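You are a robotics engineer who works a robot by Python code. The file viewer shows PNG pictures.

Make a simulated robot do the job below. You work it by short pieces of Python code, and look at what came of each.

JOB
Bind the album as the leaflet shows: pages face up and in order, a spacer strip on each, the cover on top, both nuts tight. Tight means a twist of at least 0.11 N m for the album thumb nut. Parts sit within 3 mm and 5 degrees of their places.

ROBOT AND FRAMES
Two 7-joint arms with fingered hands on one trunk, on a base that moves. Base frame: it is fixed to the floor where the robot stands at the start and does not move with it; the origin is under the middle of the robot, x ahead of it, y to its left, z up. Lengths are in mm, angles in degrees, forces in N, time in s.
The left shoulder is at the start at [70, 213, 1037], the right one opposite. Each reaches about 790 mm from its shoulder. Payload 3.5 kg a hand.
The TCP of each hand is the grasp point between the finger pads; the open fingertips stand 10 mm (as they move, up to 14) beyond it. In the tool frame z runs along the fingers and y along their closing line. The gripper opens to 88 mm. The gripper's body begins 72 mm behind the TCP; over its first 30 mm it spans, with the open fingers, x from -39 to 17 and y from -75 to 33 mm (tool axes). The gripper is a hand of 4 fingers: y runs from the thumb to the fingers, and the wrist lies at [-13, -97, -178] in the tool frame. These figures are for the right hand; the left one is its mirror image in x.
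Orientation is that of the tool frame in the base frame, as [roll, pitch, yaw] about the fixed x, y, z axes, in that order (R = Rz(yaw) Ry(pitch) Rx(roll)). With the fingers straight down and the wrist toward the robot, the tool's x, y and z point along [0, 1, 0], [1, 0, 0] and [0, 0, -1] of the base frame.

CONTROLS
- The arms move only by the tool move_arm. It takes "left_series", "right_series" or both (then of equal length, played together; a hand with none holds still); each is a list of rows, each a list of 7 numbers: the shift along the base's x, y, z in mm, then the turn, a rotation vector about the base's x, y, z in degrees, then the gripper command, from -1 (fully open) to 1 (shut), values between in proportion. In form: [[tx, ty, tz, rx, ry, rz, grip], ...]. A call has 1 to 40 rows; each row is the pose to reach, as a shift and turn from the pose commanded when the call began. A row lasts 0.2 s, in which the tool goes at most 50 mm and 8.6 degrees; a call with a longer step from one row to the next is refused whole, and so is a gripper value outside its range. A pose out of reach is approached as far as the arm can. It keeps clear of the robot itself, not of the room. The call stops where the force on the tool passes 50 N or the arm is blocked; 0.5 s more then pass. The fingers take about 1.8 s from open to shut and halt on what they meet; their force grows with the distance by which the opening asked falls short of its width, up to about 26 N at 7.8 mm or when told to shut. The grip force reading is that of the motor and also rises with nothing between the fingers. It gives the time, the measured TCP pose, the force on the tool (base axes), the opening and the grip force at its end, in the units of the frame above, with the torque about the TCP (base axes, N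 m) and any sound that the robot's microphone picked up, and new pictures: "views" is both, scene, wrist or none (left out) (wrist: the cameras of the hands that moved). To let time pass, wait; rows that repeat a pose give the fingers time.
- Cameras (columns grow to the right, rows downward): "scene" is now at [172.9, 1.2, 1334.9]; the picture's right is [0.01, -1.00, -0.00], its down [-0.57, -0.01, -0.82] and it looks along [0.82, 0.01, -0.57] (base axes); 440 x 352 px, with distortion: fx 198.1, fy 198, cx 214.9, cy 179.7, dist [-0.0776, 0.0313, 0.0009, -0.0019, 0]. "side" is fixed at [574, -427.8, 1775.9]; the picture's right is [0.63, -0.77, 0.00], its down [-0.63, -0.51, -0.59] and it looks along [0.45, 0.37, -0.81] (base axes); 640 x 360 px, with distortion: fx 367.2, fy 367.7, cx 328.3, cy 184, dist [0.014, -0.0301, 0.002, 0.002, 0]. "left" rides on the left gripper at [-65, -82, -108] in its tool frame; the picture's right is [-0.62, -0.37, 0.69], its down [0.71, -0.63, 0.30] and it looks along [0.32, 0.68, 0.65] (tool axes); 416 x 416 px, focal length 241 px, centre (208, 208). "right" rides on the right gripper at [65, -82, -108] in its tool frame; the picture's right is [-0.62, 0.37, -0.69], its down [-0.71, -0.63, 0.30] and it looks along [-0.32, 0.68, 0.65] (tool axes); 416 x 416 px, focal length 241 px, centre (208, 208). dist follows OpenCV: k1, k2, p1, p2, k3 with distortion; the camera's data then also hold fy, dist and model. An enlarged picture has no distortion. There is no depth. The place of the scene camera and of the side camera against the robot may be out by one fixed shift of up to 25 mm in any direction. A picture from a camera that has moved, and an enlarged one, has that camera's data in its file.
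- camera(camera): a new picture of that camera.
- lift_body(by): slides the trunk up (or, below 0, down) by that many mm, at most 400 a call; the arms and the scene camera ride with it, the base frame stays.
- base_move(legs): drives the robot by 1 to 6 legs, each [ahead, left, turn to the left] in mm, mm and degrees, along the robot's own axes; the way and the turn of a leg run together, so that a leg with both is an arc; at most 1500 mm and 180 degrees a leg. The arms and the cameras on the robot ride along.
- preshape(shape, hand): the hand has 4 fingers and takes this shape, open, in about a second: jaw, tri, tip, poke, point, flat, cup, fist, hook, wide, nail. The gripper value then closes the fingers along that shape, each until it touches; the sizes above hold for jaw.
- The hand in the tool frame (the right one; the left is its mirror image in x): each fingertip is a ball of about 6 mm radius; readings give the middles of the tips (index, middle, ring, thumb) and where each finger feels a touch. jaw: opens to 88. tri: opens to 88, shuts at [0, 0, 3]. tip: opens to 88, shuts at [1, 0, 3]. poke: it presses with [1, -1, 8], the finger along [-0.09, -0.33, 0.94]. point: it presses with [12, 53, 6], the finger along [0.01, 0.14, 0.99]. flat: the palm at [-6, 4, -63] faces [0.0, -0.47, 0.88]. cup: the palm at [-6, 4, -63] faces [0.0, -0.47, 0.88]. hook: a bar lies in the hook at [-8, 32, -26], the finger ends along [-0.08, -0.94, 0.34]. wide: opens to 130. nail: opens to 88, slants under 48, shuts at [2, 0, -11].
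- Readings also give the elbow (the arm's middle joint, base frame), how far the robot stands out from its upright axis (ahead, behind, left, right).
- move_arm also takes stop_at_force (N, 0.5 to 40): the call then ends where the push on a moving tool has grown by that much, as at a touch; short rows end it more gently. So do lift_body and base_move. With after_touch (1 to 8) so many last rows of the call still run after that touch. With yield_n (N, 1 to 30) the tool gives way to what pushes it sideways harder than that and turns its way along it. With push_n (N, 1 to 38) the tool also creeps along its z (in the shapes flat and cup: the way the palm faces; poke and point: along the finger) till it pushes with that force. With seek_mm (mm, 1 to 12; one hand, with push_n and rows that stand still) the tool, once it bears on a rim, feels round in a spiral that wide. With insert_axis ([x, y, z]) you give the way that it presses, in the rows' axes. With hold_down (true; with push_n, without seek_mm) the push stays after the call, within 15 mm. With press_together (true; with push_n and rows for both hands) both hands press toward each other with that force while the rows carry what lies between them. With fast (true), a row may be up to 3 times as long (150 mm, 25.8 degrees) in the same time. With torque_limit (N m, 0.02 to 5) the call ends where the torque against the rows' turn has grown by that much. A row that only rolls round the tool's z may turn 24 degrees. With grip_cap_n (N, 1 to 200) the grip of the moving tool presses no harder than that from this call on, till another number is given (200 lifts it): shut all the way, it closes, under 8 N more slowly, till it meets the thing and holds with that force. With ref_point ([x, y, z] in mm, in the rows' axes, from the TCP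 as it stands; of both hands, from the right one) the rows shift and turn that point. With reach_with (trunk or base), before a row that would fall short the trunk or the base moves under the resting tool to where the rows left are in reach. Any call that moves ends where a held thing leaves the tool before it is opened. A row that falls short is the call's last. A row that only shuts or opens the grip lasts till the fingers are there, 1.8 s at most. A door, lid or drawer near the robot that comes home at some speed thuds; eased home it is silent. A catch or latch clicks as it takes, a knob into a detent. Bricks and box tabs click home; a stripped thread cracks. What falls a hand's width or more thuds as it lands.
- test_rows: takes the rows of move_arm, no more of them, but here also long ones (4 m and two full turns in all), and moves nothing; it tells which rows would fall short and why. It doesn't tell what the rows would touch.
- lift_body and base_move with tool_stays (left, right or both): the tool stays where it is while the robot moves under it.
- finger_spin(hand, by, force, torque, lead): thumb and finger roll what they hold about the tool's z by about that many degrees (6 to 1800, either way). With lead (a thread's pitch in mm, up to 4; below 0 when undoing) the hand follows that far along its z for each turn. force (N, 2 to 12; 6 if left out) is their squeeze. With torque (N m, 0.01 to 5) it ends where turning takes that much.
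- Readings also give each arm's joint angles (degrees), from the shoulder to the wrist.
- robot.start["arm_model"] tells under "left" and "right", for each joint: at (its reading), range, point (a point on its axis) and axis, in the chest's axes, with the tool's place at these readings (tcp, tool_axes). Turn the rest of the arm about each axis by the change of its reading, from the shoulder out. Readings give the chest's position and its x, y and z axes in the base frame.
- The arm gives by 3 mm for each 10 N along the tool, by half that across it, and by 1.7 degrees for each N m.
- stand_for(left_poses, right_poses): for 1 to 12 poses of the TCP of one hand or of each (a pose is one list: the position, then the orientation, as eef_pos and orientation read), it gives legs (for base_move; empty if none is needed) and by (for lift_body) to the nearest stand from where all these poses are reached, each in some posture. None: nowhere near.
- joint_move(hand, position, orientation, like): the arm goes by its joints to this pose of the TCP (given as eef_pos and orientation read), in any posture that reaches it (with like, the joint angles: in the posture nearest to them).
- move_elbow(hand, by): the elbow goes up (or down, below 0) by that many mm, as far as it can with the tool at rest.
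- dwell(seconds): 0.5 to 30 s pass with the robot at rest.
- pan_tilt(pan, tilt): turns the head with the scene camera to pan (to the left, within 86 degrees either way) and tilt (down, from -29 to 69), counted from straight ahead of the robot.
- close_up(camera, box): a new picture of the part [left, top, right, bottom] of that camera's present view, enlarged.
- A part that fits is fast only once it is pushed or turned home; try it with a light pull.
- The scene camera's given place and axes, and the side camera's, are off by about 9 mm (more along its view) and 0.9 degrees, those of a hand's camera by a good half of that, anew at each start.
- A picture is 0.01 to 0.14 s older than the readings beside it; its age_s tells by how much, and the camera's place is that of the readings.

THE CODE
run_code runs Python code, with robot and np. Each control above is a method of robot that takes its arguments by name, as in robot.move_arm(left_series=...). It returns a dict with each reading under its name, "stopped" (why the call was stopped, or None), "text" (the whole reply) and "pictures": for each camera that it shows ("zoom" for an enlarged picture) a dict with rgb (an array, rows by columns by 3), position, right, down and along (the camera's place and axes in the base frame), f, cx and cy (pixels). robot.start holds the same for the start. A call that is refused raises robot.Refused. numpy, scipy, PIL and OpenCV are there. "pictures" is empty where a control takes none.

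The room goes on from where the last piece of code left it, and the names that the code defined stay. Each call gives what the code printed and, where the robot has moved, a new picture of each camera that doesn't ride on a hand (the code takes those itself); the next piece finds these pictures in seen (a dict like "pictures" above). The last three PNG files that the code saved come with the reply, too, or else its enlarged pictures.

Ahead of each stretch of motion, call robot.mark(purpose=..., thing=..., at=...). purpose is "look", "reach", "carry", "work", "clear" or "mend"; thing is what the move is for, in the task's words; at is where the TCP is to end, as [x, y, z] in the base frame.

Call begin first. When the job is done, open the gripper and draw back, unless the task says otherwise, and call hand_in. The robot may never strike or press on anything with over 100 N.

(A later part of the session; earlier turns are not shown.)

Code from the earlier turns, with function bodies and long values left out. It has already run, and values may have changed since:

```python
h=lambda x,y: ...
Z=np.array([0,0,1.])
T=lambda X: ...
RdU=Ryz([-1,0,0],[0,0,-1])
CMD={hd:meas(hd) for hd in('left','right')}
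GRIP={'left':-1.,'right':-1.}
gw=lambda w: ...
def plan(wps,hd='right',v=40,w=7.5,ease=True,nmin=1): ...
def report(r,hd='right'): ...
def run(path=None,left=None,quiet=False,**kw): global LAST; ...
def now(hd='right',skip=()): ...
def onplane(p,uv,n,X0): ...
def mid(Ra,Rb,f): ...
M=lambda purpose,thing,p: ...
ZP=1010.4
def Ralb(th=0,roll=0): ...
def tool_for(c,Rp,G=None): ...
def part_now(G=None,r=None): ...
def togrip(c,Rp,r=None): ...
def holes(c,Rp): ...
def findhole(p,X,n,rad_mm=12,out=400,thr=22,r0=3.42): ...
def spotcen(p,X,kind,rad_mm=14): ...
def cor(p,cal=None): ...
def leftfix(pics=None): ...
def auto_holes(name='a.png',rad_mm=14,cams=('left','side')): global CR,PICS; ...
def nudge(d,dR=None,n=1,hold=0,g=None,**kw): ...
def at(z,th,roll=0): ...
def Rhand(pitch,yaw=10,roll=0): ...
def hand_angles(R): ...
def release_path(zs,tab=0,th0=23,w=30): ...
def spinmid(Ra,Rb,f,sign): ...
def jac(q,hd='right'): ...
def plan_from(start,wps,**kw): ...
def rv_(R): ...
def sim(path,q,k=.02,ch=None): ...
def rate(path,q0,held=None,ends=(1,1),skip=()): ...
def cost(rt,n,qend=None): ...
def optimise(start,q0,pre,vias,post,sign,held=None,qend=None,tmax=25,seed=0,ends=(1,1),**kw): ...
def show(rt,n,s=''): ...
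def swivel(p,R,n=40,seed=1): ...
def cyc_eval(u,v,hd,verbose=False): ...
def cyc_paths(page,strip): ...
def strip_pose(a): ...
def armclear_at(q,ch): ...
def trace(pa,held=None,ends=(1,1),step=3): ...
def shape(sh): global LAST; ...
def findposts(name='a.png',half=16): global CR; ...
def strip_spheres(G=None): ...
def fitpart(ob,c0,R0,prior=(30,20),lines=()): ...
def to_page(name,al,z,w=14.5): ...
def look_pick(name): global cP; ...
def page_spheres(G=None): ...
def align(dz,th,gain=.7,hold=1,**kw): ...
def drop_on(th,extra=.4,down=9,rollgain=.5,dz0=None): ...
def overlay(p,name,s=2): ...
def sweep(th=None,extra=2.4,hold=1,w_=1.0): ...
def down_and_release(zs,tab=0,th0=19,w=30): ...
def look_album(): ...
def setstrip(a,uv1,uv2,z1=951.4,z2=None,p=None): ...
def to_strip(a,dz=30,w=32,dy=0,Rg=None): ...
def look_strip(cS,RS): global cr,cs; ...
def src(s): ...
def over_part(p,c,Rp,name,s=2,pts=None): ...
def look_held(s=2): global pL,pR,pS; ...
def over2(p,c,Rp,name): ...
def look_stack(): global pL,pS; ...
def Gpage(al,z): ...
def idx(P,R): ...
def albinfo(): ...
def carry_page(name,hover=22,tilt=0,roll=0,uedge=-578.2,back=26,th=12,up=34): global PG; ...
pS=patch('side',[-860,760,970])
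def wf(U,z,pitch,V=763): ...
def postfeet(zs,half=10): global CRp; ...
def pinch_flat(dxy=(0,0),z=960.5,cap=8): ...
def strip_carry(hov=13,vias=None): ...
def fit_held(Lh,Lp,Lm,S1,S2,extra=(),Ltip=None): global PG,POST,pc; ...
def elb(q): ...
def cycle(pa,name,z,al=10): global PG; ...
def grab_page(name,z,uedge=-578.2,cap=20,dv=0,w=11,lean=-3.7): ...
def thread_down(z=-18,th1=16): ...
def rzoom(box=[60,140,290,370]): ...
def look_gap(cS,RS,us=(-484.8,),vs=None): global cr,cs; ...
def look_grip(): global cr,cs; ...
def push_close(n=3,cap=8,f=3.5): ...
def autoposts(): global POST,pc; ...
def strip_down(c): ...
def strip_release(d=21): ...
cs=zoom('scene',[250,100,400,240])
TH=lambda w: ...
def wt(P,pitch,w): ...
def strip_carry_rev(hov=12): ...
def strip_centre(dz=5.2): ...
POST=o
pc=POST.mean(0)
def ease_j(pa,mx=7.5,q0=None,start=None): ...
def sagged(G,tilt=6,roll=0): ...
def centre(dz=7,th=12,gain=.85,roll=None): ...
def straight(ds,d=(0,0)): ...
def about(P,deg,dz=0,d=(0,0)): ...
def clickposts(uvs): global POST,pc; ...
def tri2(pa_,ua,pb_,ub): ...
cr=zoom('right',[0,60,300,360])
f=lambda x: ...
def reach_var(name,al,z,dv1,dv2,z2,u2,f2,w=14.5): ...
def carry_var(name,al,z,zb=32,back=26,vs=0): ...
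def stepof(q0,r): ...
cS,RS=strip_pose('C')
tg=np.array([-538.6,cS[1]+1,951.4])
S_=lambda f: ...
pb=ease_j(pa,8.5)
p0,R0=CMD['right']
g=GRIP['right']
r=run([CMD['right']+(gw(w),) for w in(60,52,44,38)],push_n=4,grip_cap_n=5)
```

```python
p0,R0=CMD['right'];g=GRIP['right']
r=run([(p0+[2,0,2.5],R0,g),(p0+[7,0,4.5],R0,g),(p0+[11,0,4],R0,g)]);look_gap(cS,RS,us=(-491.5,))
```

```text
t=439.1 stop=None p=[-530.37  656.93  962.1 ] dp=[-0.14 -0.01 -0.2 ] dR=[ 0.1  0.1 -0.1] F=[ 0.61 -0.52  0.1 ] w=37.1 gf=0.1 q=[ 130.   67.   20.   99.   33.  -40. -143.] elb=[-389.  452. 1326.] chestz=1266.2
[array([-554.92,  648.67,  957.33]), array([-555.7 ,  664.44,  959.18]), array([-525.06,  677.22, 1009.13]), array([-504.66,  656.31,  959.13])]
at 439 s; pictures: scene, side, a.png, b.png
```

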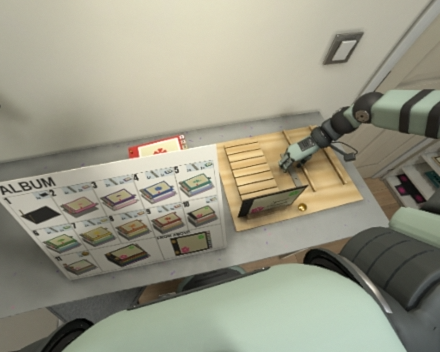

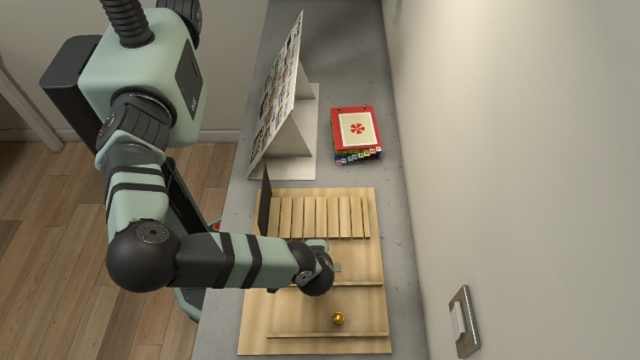

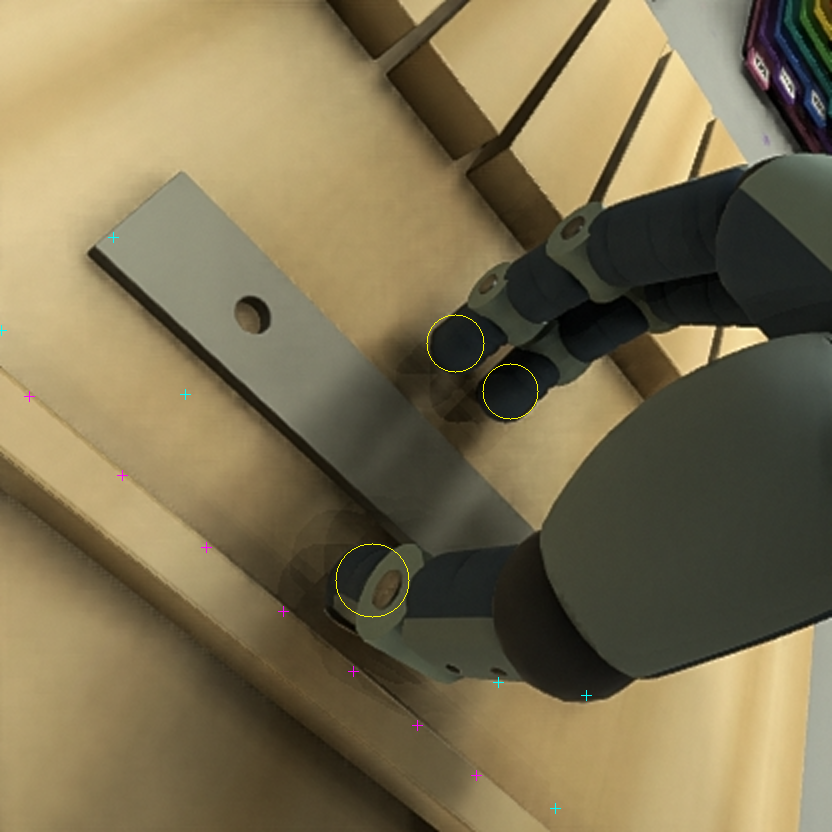

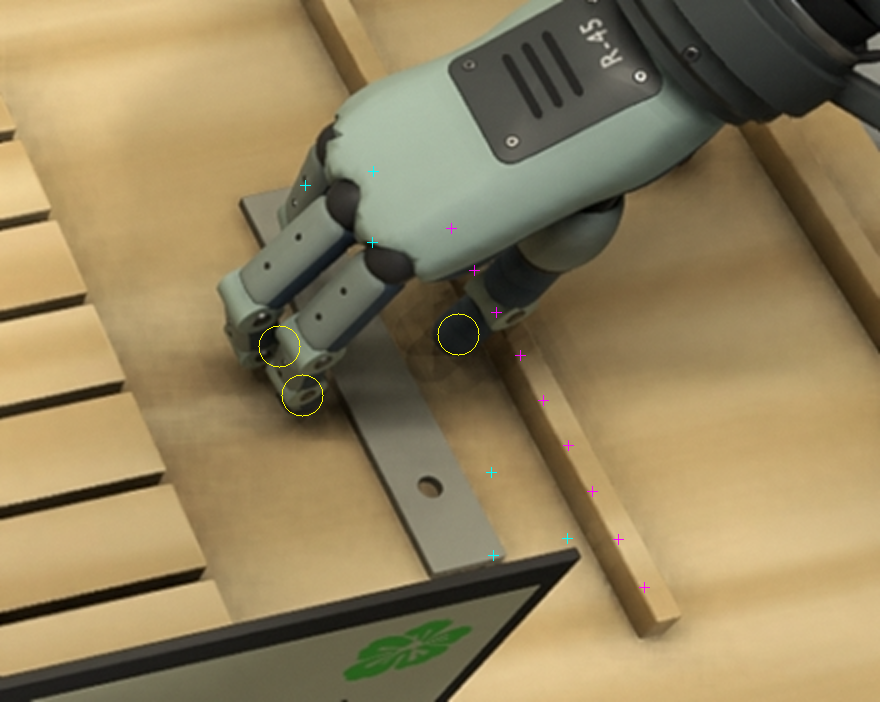

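```python
print(onplane(cr,h(253,314),Z,[0,0,952.4]),onplane(cs,h(430,487),Z,[0,0,952.4]))
p0,R0=CMD['right'];r=run([(p0+[-.5,-.5,-2.3],R0,gw(33))],quiet=True)
r=push_close(n=5,cap=5,f=4)
if r['right_finger_force']>3 and sum(t is not None for t in r['right_touch'])>=3:
    M('carry','spacer strip',pc+[0,0,-3]);p0,R0=CMD['right'];r=run([(p0+[0,0,x],R0,1.) for x in(2,8,16,24)]);print(r['right_fingertips']);PG=(np.array([2,-2,8.5]),RdU.T);look_grip()
else: look_gap(cS,RS,us=())
```

```text
[-528.61  615.15  952.4 ] [-529.54  615.1   952.4 ]
  push 4.0 958.8 [[10.5, 23.0, 10.7], None, None, None]
t=442.7 stop=None p=[-528.84  656.42  959.  ] dp=[0. 0. 0.] dR=[0. 0. 0.] F=[-0.79  0.15  4.3 ] w=17.7 gf=5.0 q=[ 129.   67.   20.   99.   33.  -40. -143.] elb=[-386.  451. 1321.] chestz=1266.3
   left_mean force [0.06, 0.12, -0.19]
   right_mean force [0.41, 0.42, 3.31]
   right_touch [[7.7, 8.9, 5.5], [-7.5, 8.8, 6.9], None, [0.1, -12.8, 5.9]]
[[6.9, 12.7, 3.6], [-6.8, 12.5, 2.1], [-21.4, -6.0, -49.0], [0.0, -15.2, 2.4]]
t=443.9 stop=None p=[-529.36  656.73  980.3 ] dp=[-0.52  0.31 -2.7 ] dR=[-0.1 -0.1  0.1] F=[ 0.4   0.32 -0.3 ] w=14.4 gf=4.8 q=[ 135.   68.   19.  101.   36.  -42. -143.] elb=[-385.  445. 1334.] chestz=1266.2
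   right_touch [None, [-5.3, 9.0, 8.8], None, [-5.0, -12.9, 7.9]]
[[6.3, 9.2, 1.9], [-6.7, 11.6, 2.7], [-20.7, -3.7, -53.7], [0.4, -12.3, 1.9]]
at 444 s; pictures: scene, side, a.png, b.png
```

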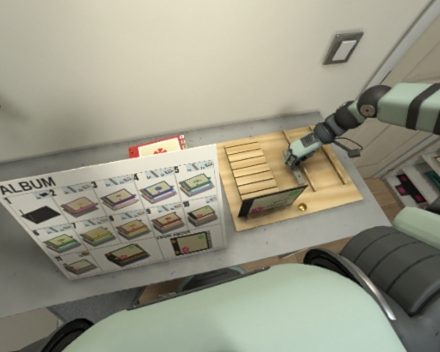

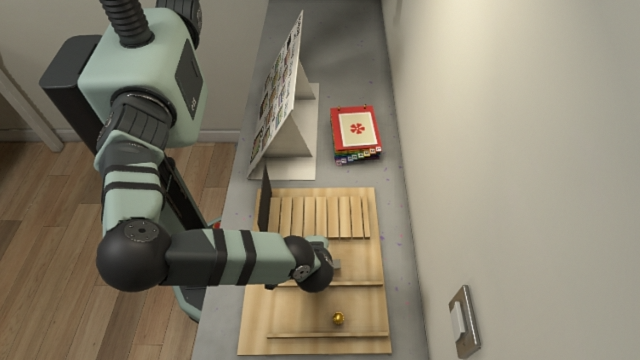

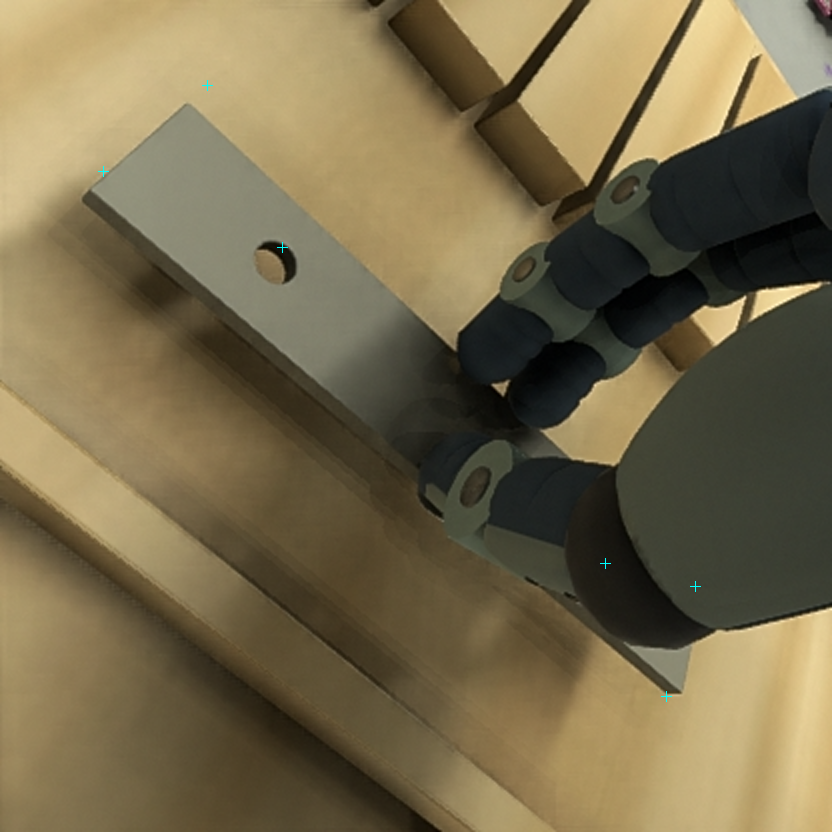

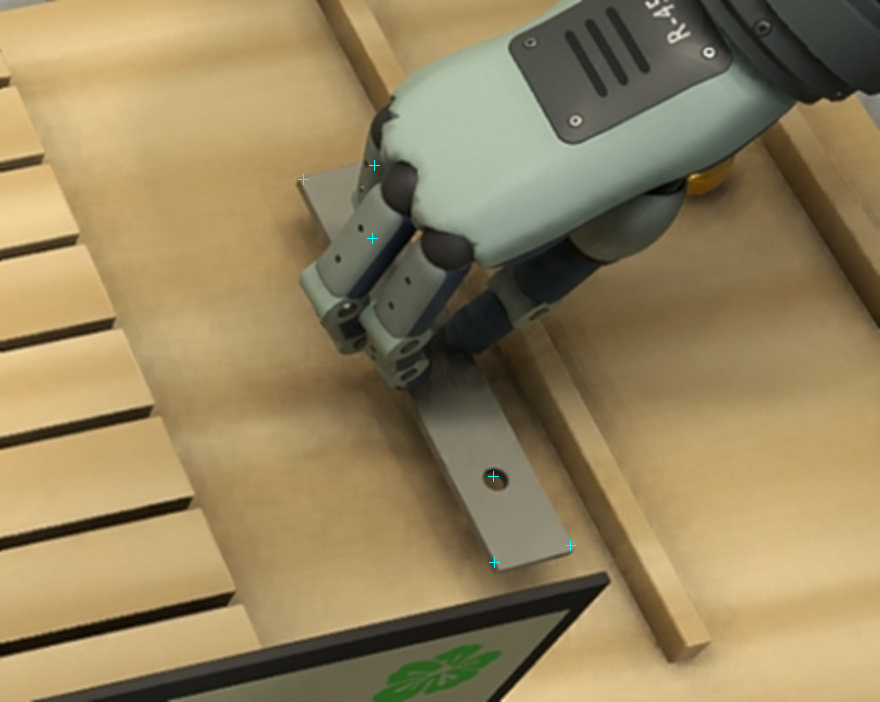

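```python
cr0=cr;r=robot.dwell(seconds=.7);LAST=r;report(r,'right');print(r['right_fingertips']);look_grip()
```

```text
t=444.6 stop=None p=[-529.32  657.09  980.1 ] dp=[-0.48  0.67 -2.9 ] dR=[-0.1 -0.1  0.1] F=[-0.63 -0.12 -0.3 ] w=14.4 gf=4.4 q=[ 135.   67.   19.  100.   36.  -42. -143.] elb=[-385.  444. 1334.] chestz=1264.9
   left_mean force [-0.19, 0.3, -0.2]
   right_mean force [-0.08, 0.16, -0.01]
   right_touch [None, [-5.0, 8.9, 8.9], None, [-5.3, -12.6, 7.5]]
[[6.3, 9.2, 1.9], [-6.7, 11.6, 2.7], [-20.7, -3.7, -53.7], [0.4, -12.3, 1.9]]
at 445 s; pictures: scene, side, a.png, b.png
```

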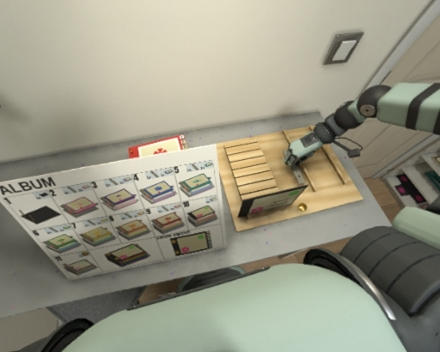

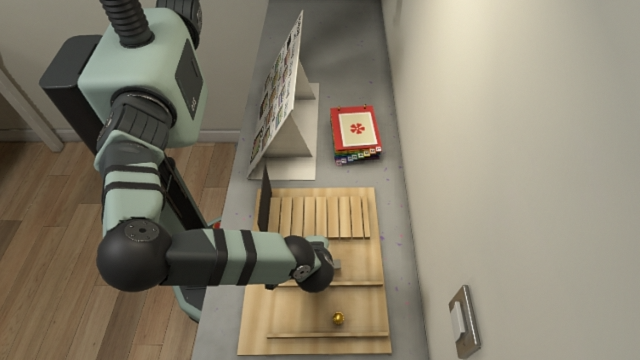

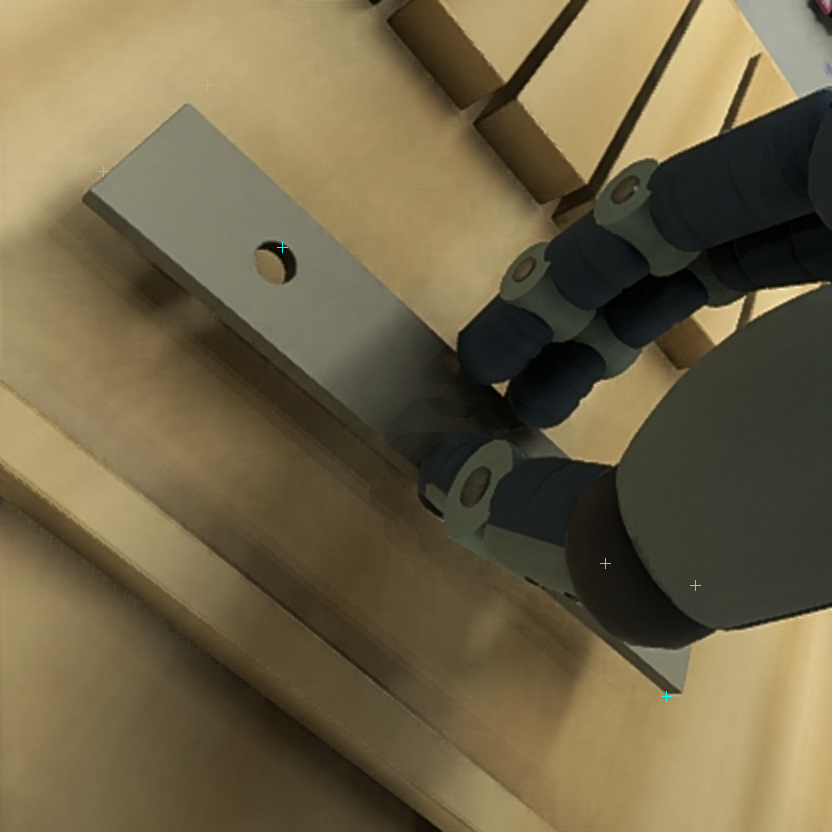

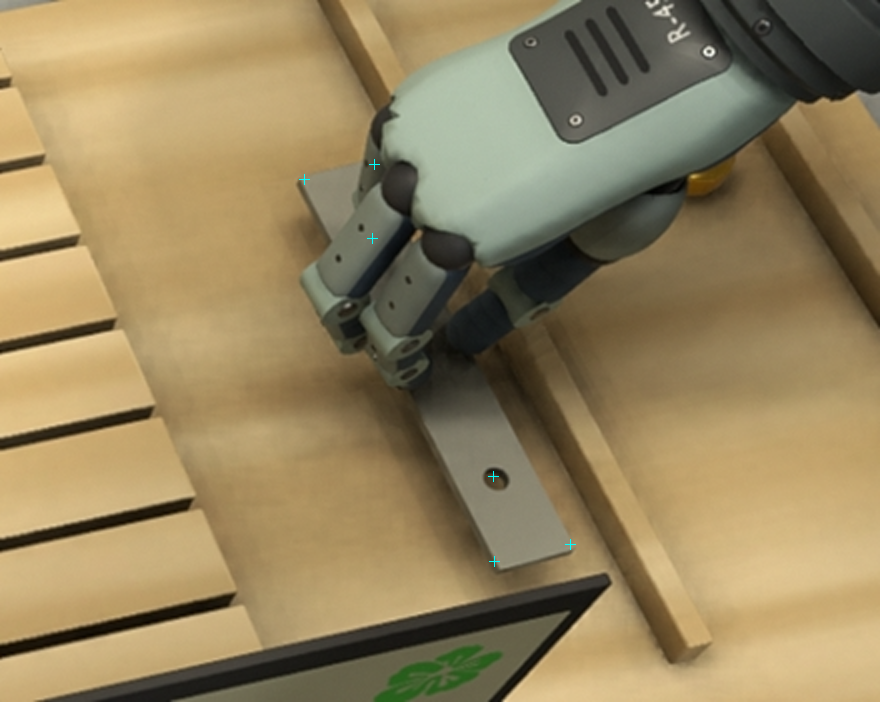

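```python
c0,R0_=part_now()
ob=[(cr,h(275.5,262),(0,-40,0)),(cr,h(188,102),(-11,-64,0)),(cr,h(91,190),(11,-64,0)),(cr,h(683,691),(11,64,0)),(cs,h(495.5,478),(0,-40,0)),(cs,h(575,548),(11,-64,0)),(cs,h(498,567),(-11,-64,0)),(cs,h(299,181),(-11,64,0))]
ln=[(cr,h(457,351),(-11,0,0),(0,1,0),.5),(cr,h(418,464),(11,0,0),(0,1,0),.5)]
c,Rp=fitpart(ob,c0,R0_,prior=(6,4),lines=ln);PG=togrip(c,Rp);print(PG[0],np.degrees(rv_(PG[1]@RdU)))
p0,R0=CMD['right'];end=tool_for(pc+[0,0,12],Ralb());Re=end[1];f=lambda x:mid(R0,Re,x)
pa=plan([(p0+[-6,14,28],f(.03)),([-600,728,1052],f(.15)),([-720,765,1072],f(.45)),([-880,771,1072],f(.85)),(end[0]+[25,0,26],Re),end],v=36,w=8);trace(pa,strip_spheres())
```

```text
fit res [0.8 0.2 0.2 0.5 0.1 1.  0.3 0.4] [0.1 0.3]
[ 1.9  -2.2   9.12] [ 3.61 -2.09 -1.72]
 18 rows; margin 17.0 err 0 step 6 {'wall': 75, 'leaf': 49, 'rib': 63, 'rack': 73, 'board': 42, 'table': 67, 'switch': 141} end q [103.  -6.  56.  59.  18. -38. -86.]
    [-531.  664. 1000.] [ 137.   66.   19.  100.   38.  -44. -142.]
    [-594.  725. 1050.] [ 130.   54.   31.   95.   32.  -48. -127.]
    [-690.  761. 1070.] [ 123.   42.   42.   91.   27.  -46. -113.]
    [-792.  769. 1072.] [ 117.   31.   50.   89.   23.  -41. -101.]
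    [-897.  771. 1072.] [112.  17.  56.  81.  21. -38. -92.]
    [-999.  771. 1058.] [106.  -0.  58.  65.  20. -38. -87.]
  test: every row is in reach
at 445 s; pictures: scene, side
```

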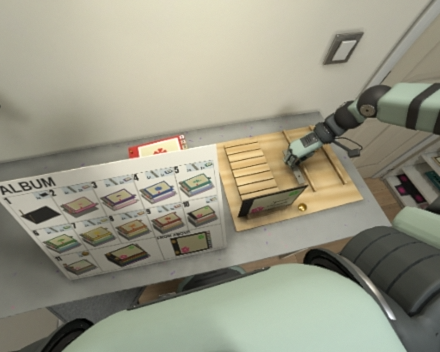

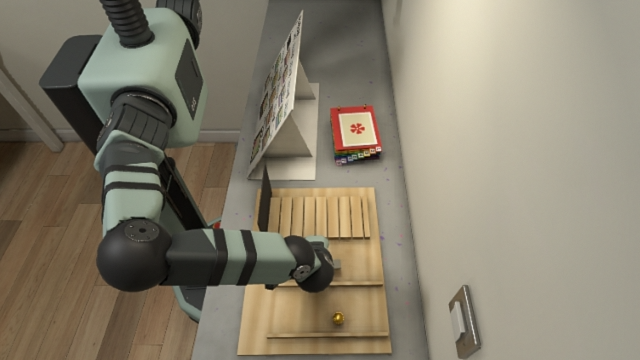

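```python
r=run(pa);now();look_held()
```

```text
t=449.4 stop=None p=[-1025.75   770.97  1028.3 ] dp=[-1.53 -0.48 -3.26] dR=[ 0.04 -0.08 -0.23] F=[ 0.12 -0.63 -0.1 ] w=14.1 gf=4.8 q=[102.  -5.  58.  60.  20. -37. -88.] elb=[-713.  617. 1310.] chestz=1265.3
   right_touch [None, [-3.9, 7.5, 8.7], None, [-5.9, -12.8, 7.4]]
  clear hand {'wall': 81, 'leaf': 86, 'rib': 77, 'rack': 232, 'board': 229, 'table': 80, 'switch': 504} arm {'wall': 80, 'leaf': 36, 'rib': 99, 'rack': 157, 'board': 238, 'table': 219, 'switch': 367}
[-1.53 -0.48  8.74] roll 0.0 tilt 0.1 yaw -0.2
at 449 s; pictures: scene, side, a.png, b.png, c.png
```

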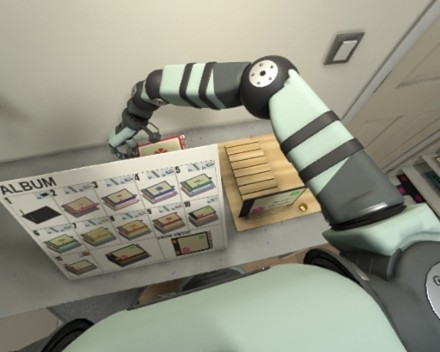

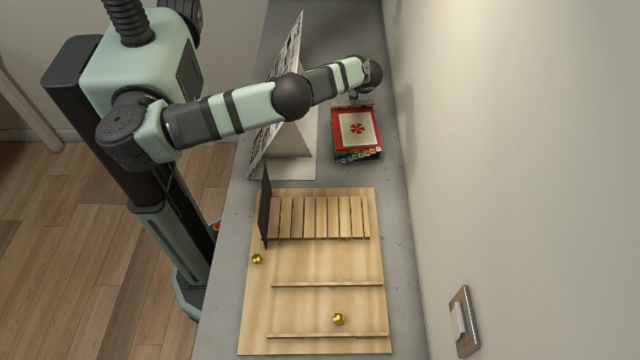

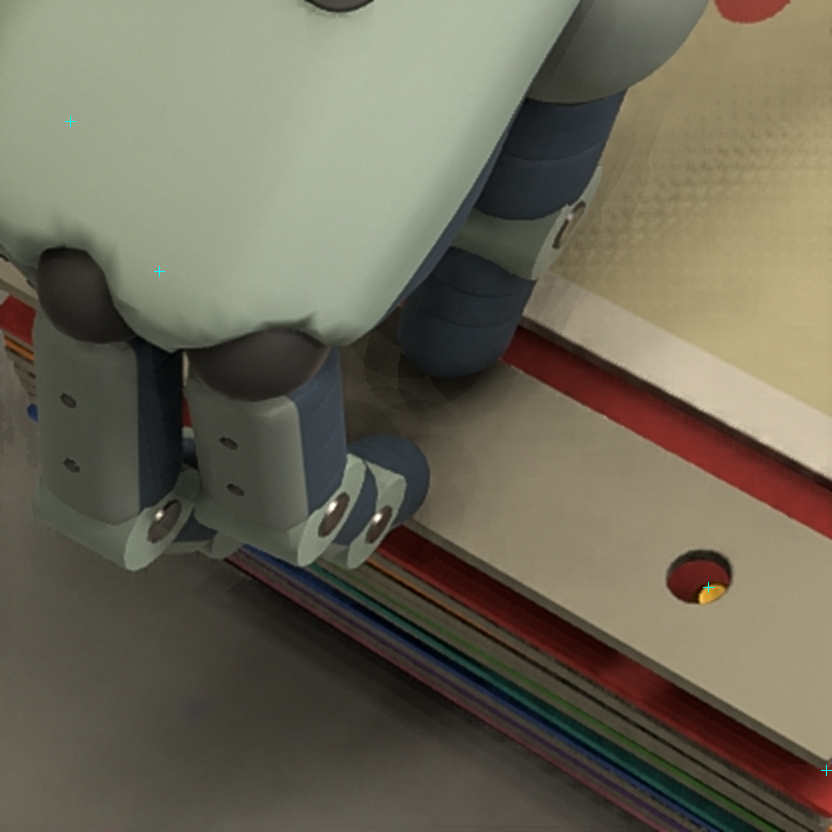

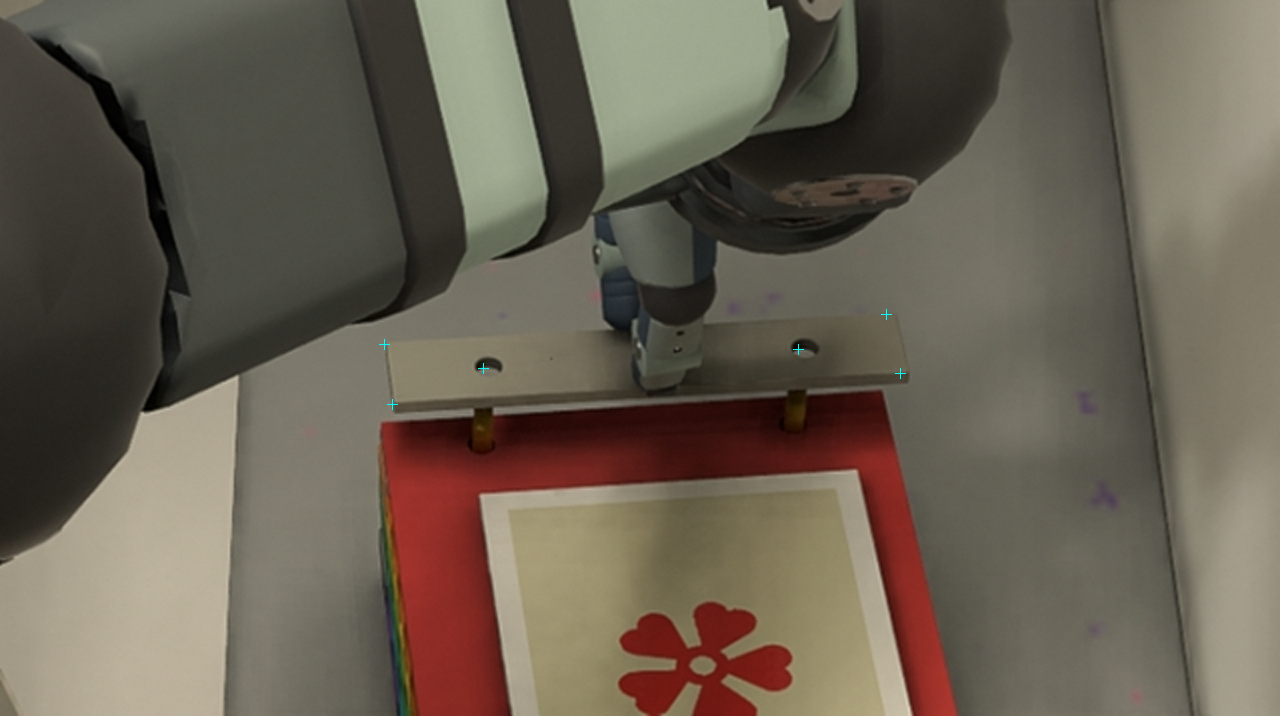

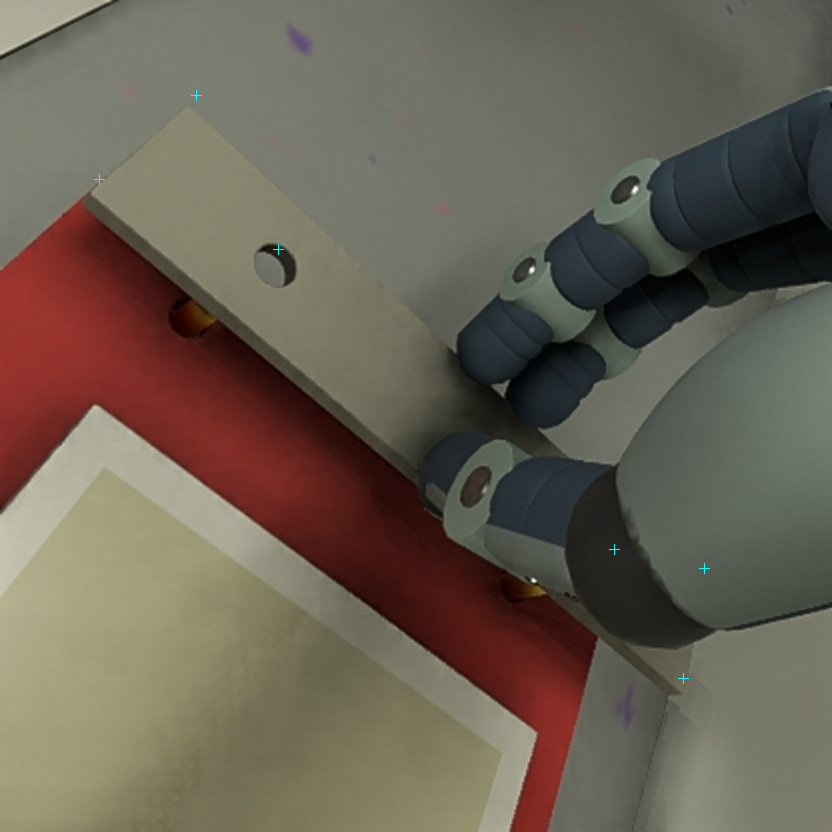

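```python
c,Rp=fit_held((699,577),[(505,361),(825,535)],[(412,521),(640,650),(822,755)],(488.5,365),(805,348),
  extra=[(pS,(394,404),(11,-64,0),1),(pS,(909,373),(11,64,0),1),(pS,(387,344),(-11,-64,0),1),(pS,(897,314),(-11,64,0),1)])
strip_centre(dz=5.8)
```

```text
fit res [0.2 0.2 0.2 1.2 0.9 1.2 1.5] [-0.   0.1  0.2 -0.2 -0.2]
[-1.56  0.91  9.39] roll -0.7 tilt -2.0 yaw 0.2 [[-1.4, 1.0, 9.9], [-1.7, 0.8, 8.9]]
t=450.3 stop=None p=[-1023.82   770.    1025.2 ] dp=[-1.08 -0.24 -2.76] dR=[ 0.04 -0.21  0.06] F=[-0.78  0.79 -0.5 ] w=14.1 gf=4.5 q=[102.  -5.  58.  61.  20. -35. -88.] elb=[-712.  617. 1315.] chestz=1265.3
   right_touch [None, [-3.5, 8.3, 8.7], None, [-6.0, -13.1, 7.7]]
[0.47 0.05 6.3 ] roll -0.0 tilt -1.2 yaw 0.3
at 450 s; pictures: scene, side, a.png, b.png, c.png
```

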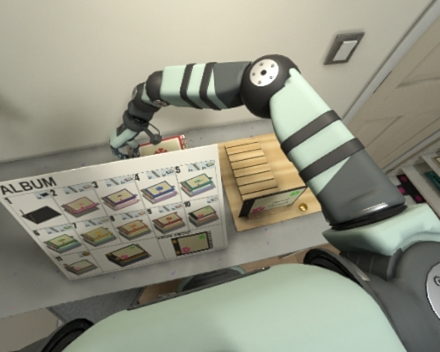

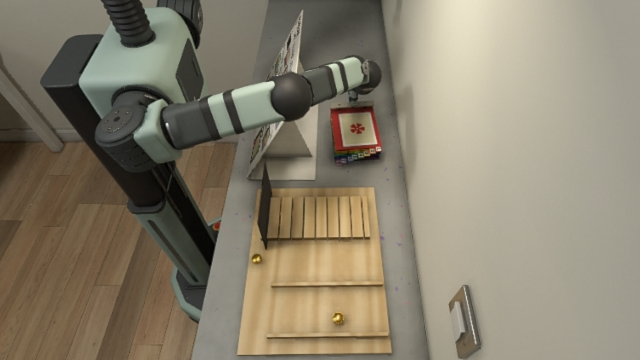

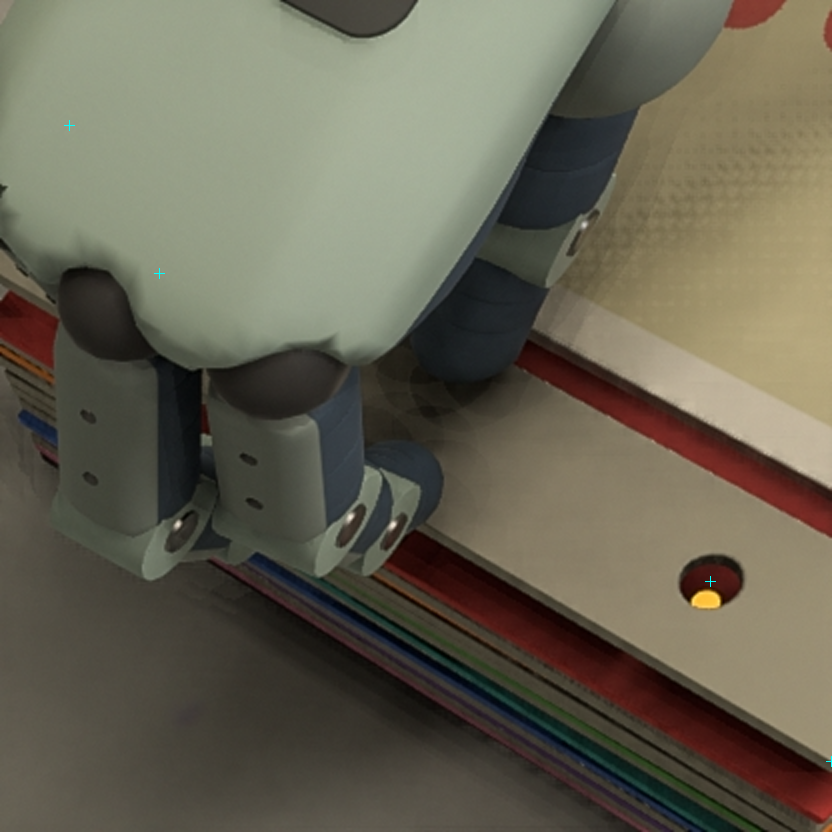

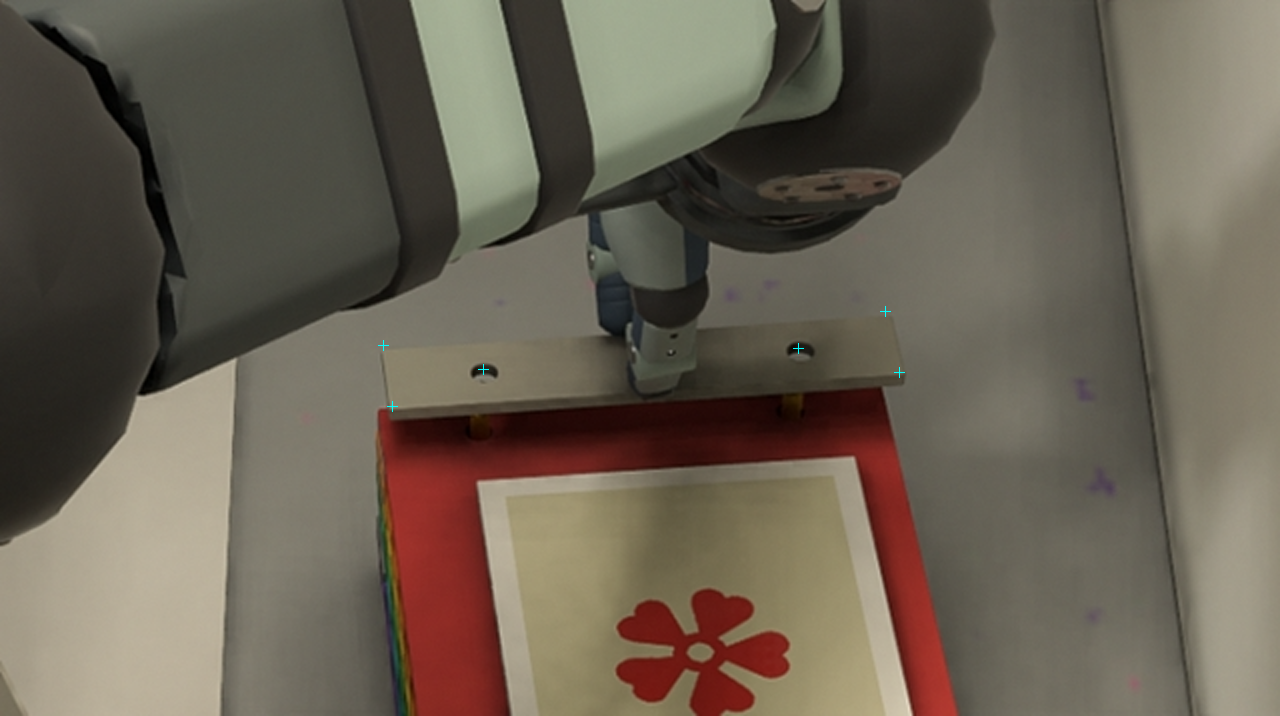

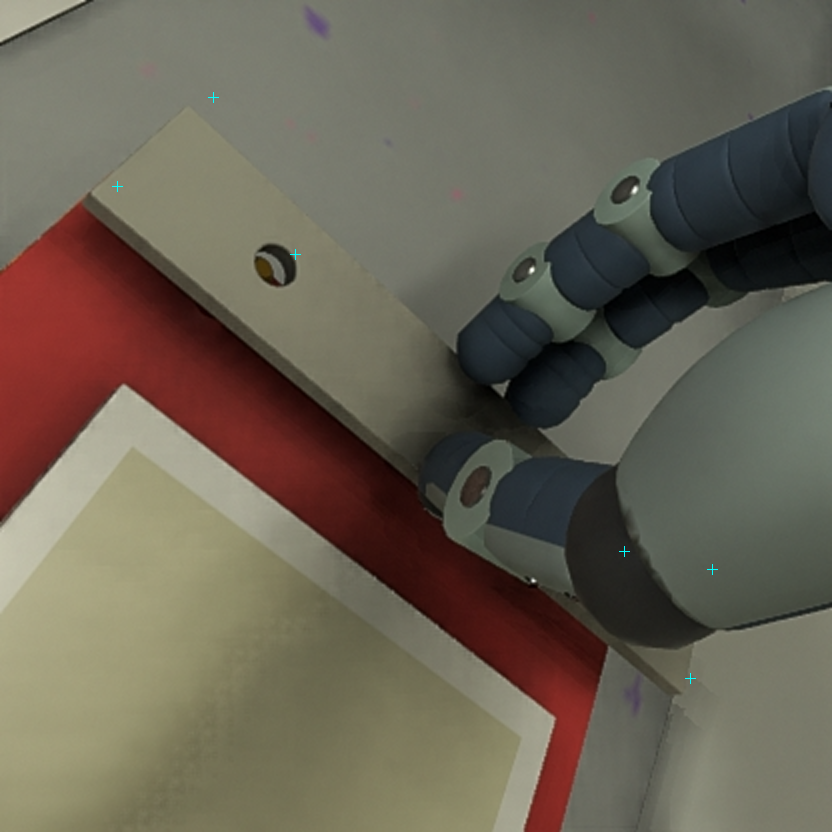

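```python
c,Rp=fit_held((711,581),[(517,366),(825,533)],[(425,523),(640,645),(825,753)],(484.5,372),(800.5,351),
  extra=[(pS,(390,411),(11,-64,0),1),(pS,(904,375),(11,64,0),1),(pS,(382,351),(-11,-64,0),1),(pS,(892,316),(-11,64,0),1)],Ltip=(706,602))
if np.abs((holes(c,Rp)-POST)[:,:2]).max()<1.1:
    d=(pc+[0,-.2,0]-c)*.7;p0,R0=CMD['right'];z0=c[2]-ZP
    r=run([(p0+[d[0],d[1],-x],R0,1.) for x in(z0-3.5,z0,z0+3.5,z0+7.5)]);now();look_stack()
```

```text
front tip moved [0.13 0.01 0.  ]
  fit res [0.3 0.1 0.2 1.  0.9 1.2 1.4] [ 0.1  0.   0.1 -0.2 -0.1]
[0.99 0.44 5.67] roll 0.2 tilt -2.8 yaw 0.2 [[1.1, 0.5, 5.6], [0.9, 0.4, 5.8]]
at 450 s; pictures: a.png, b.png
```

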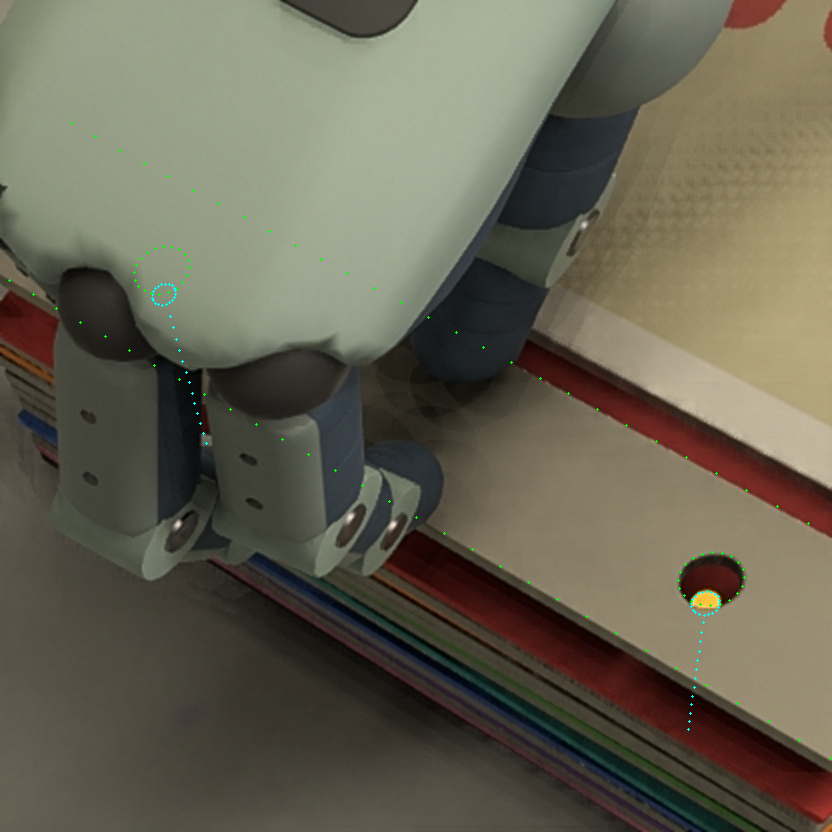

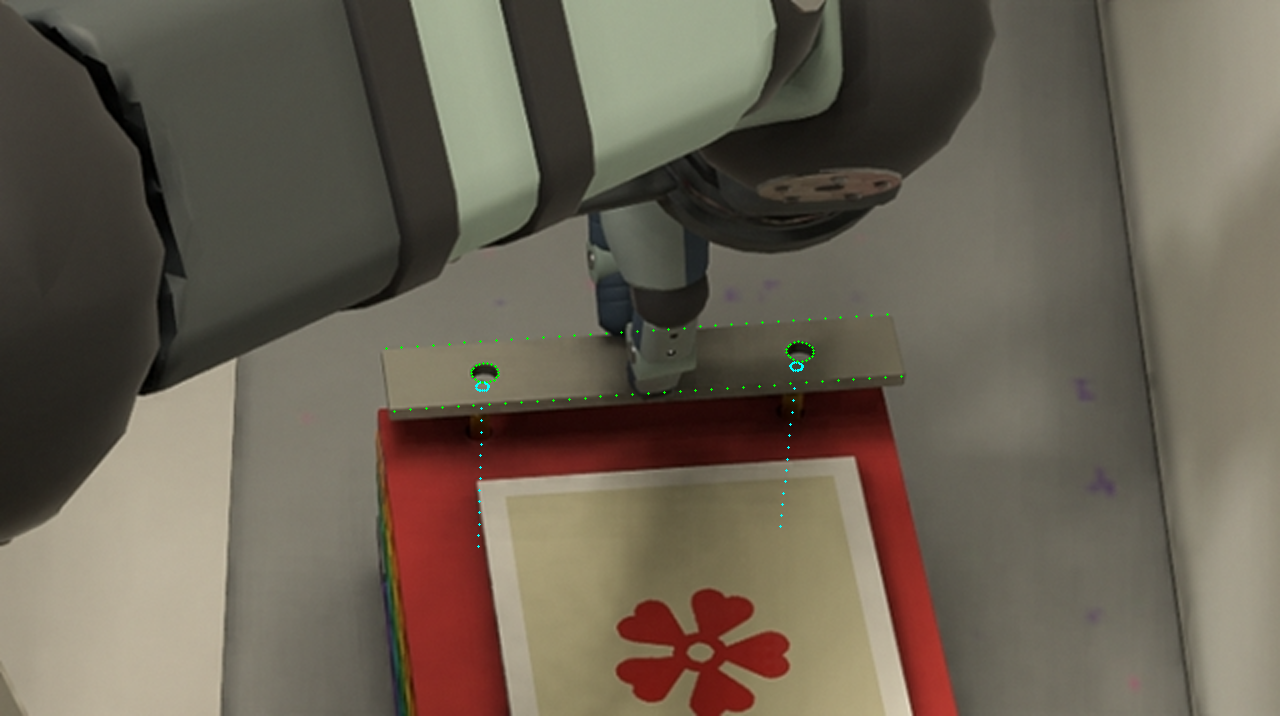

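```python
d=(pc+[0,-.1,0]-c)*.8;p0,R0=CMD['right'];z0=c[2]-ZP
r=run([(p0+[d[0],d[1],-x],R0,1.) for x in(.7,z0-3.3,z0,z0+3.5,z0+7.5)]);now();look_stack()
```

```text
t=451.6 stop=None p=[-1024.92   770.4   1012.3 ] dp=[-1.39  0.6  -2.48] dR=[ 0.13 -0.1   0.05] F=[-0.39 -0.46 -0.4 ] w=14.1 gf=4.9 q=[101.  -5.  57.  60.  20. -35. -89.] elb=[-712.  615. 1303.] chestz=1265.3
   right_touch [None, [-3.9, 8.2, 8.8], None, [-5.2, -13.4, 8.6]]
  clear hand {'wall': 85, 'leaf': 91, 'rib': 72, 'rack': 225, 'board': 217, 'table': 64, 'switch': 505} arm {'wall': 83, 'leaf': 29, 'rib': 90, 'rack': 154, 'board': 226, 'table': 204, 'switch': 366}
at 452 s; pictures: scene, side, a.png, b.png
```

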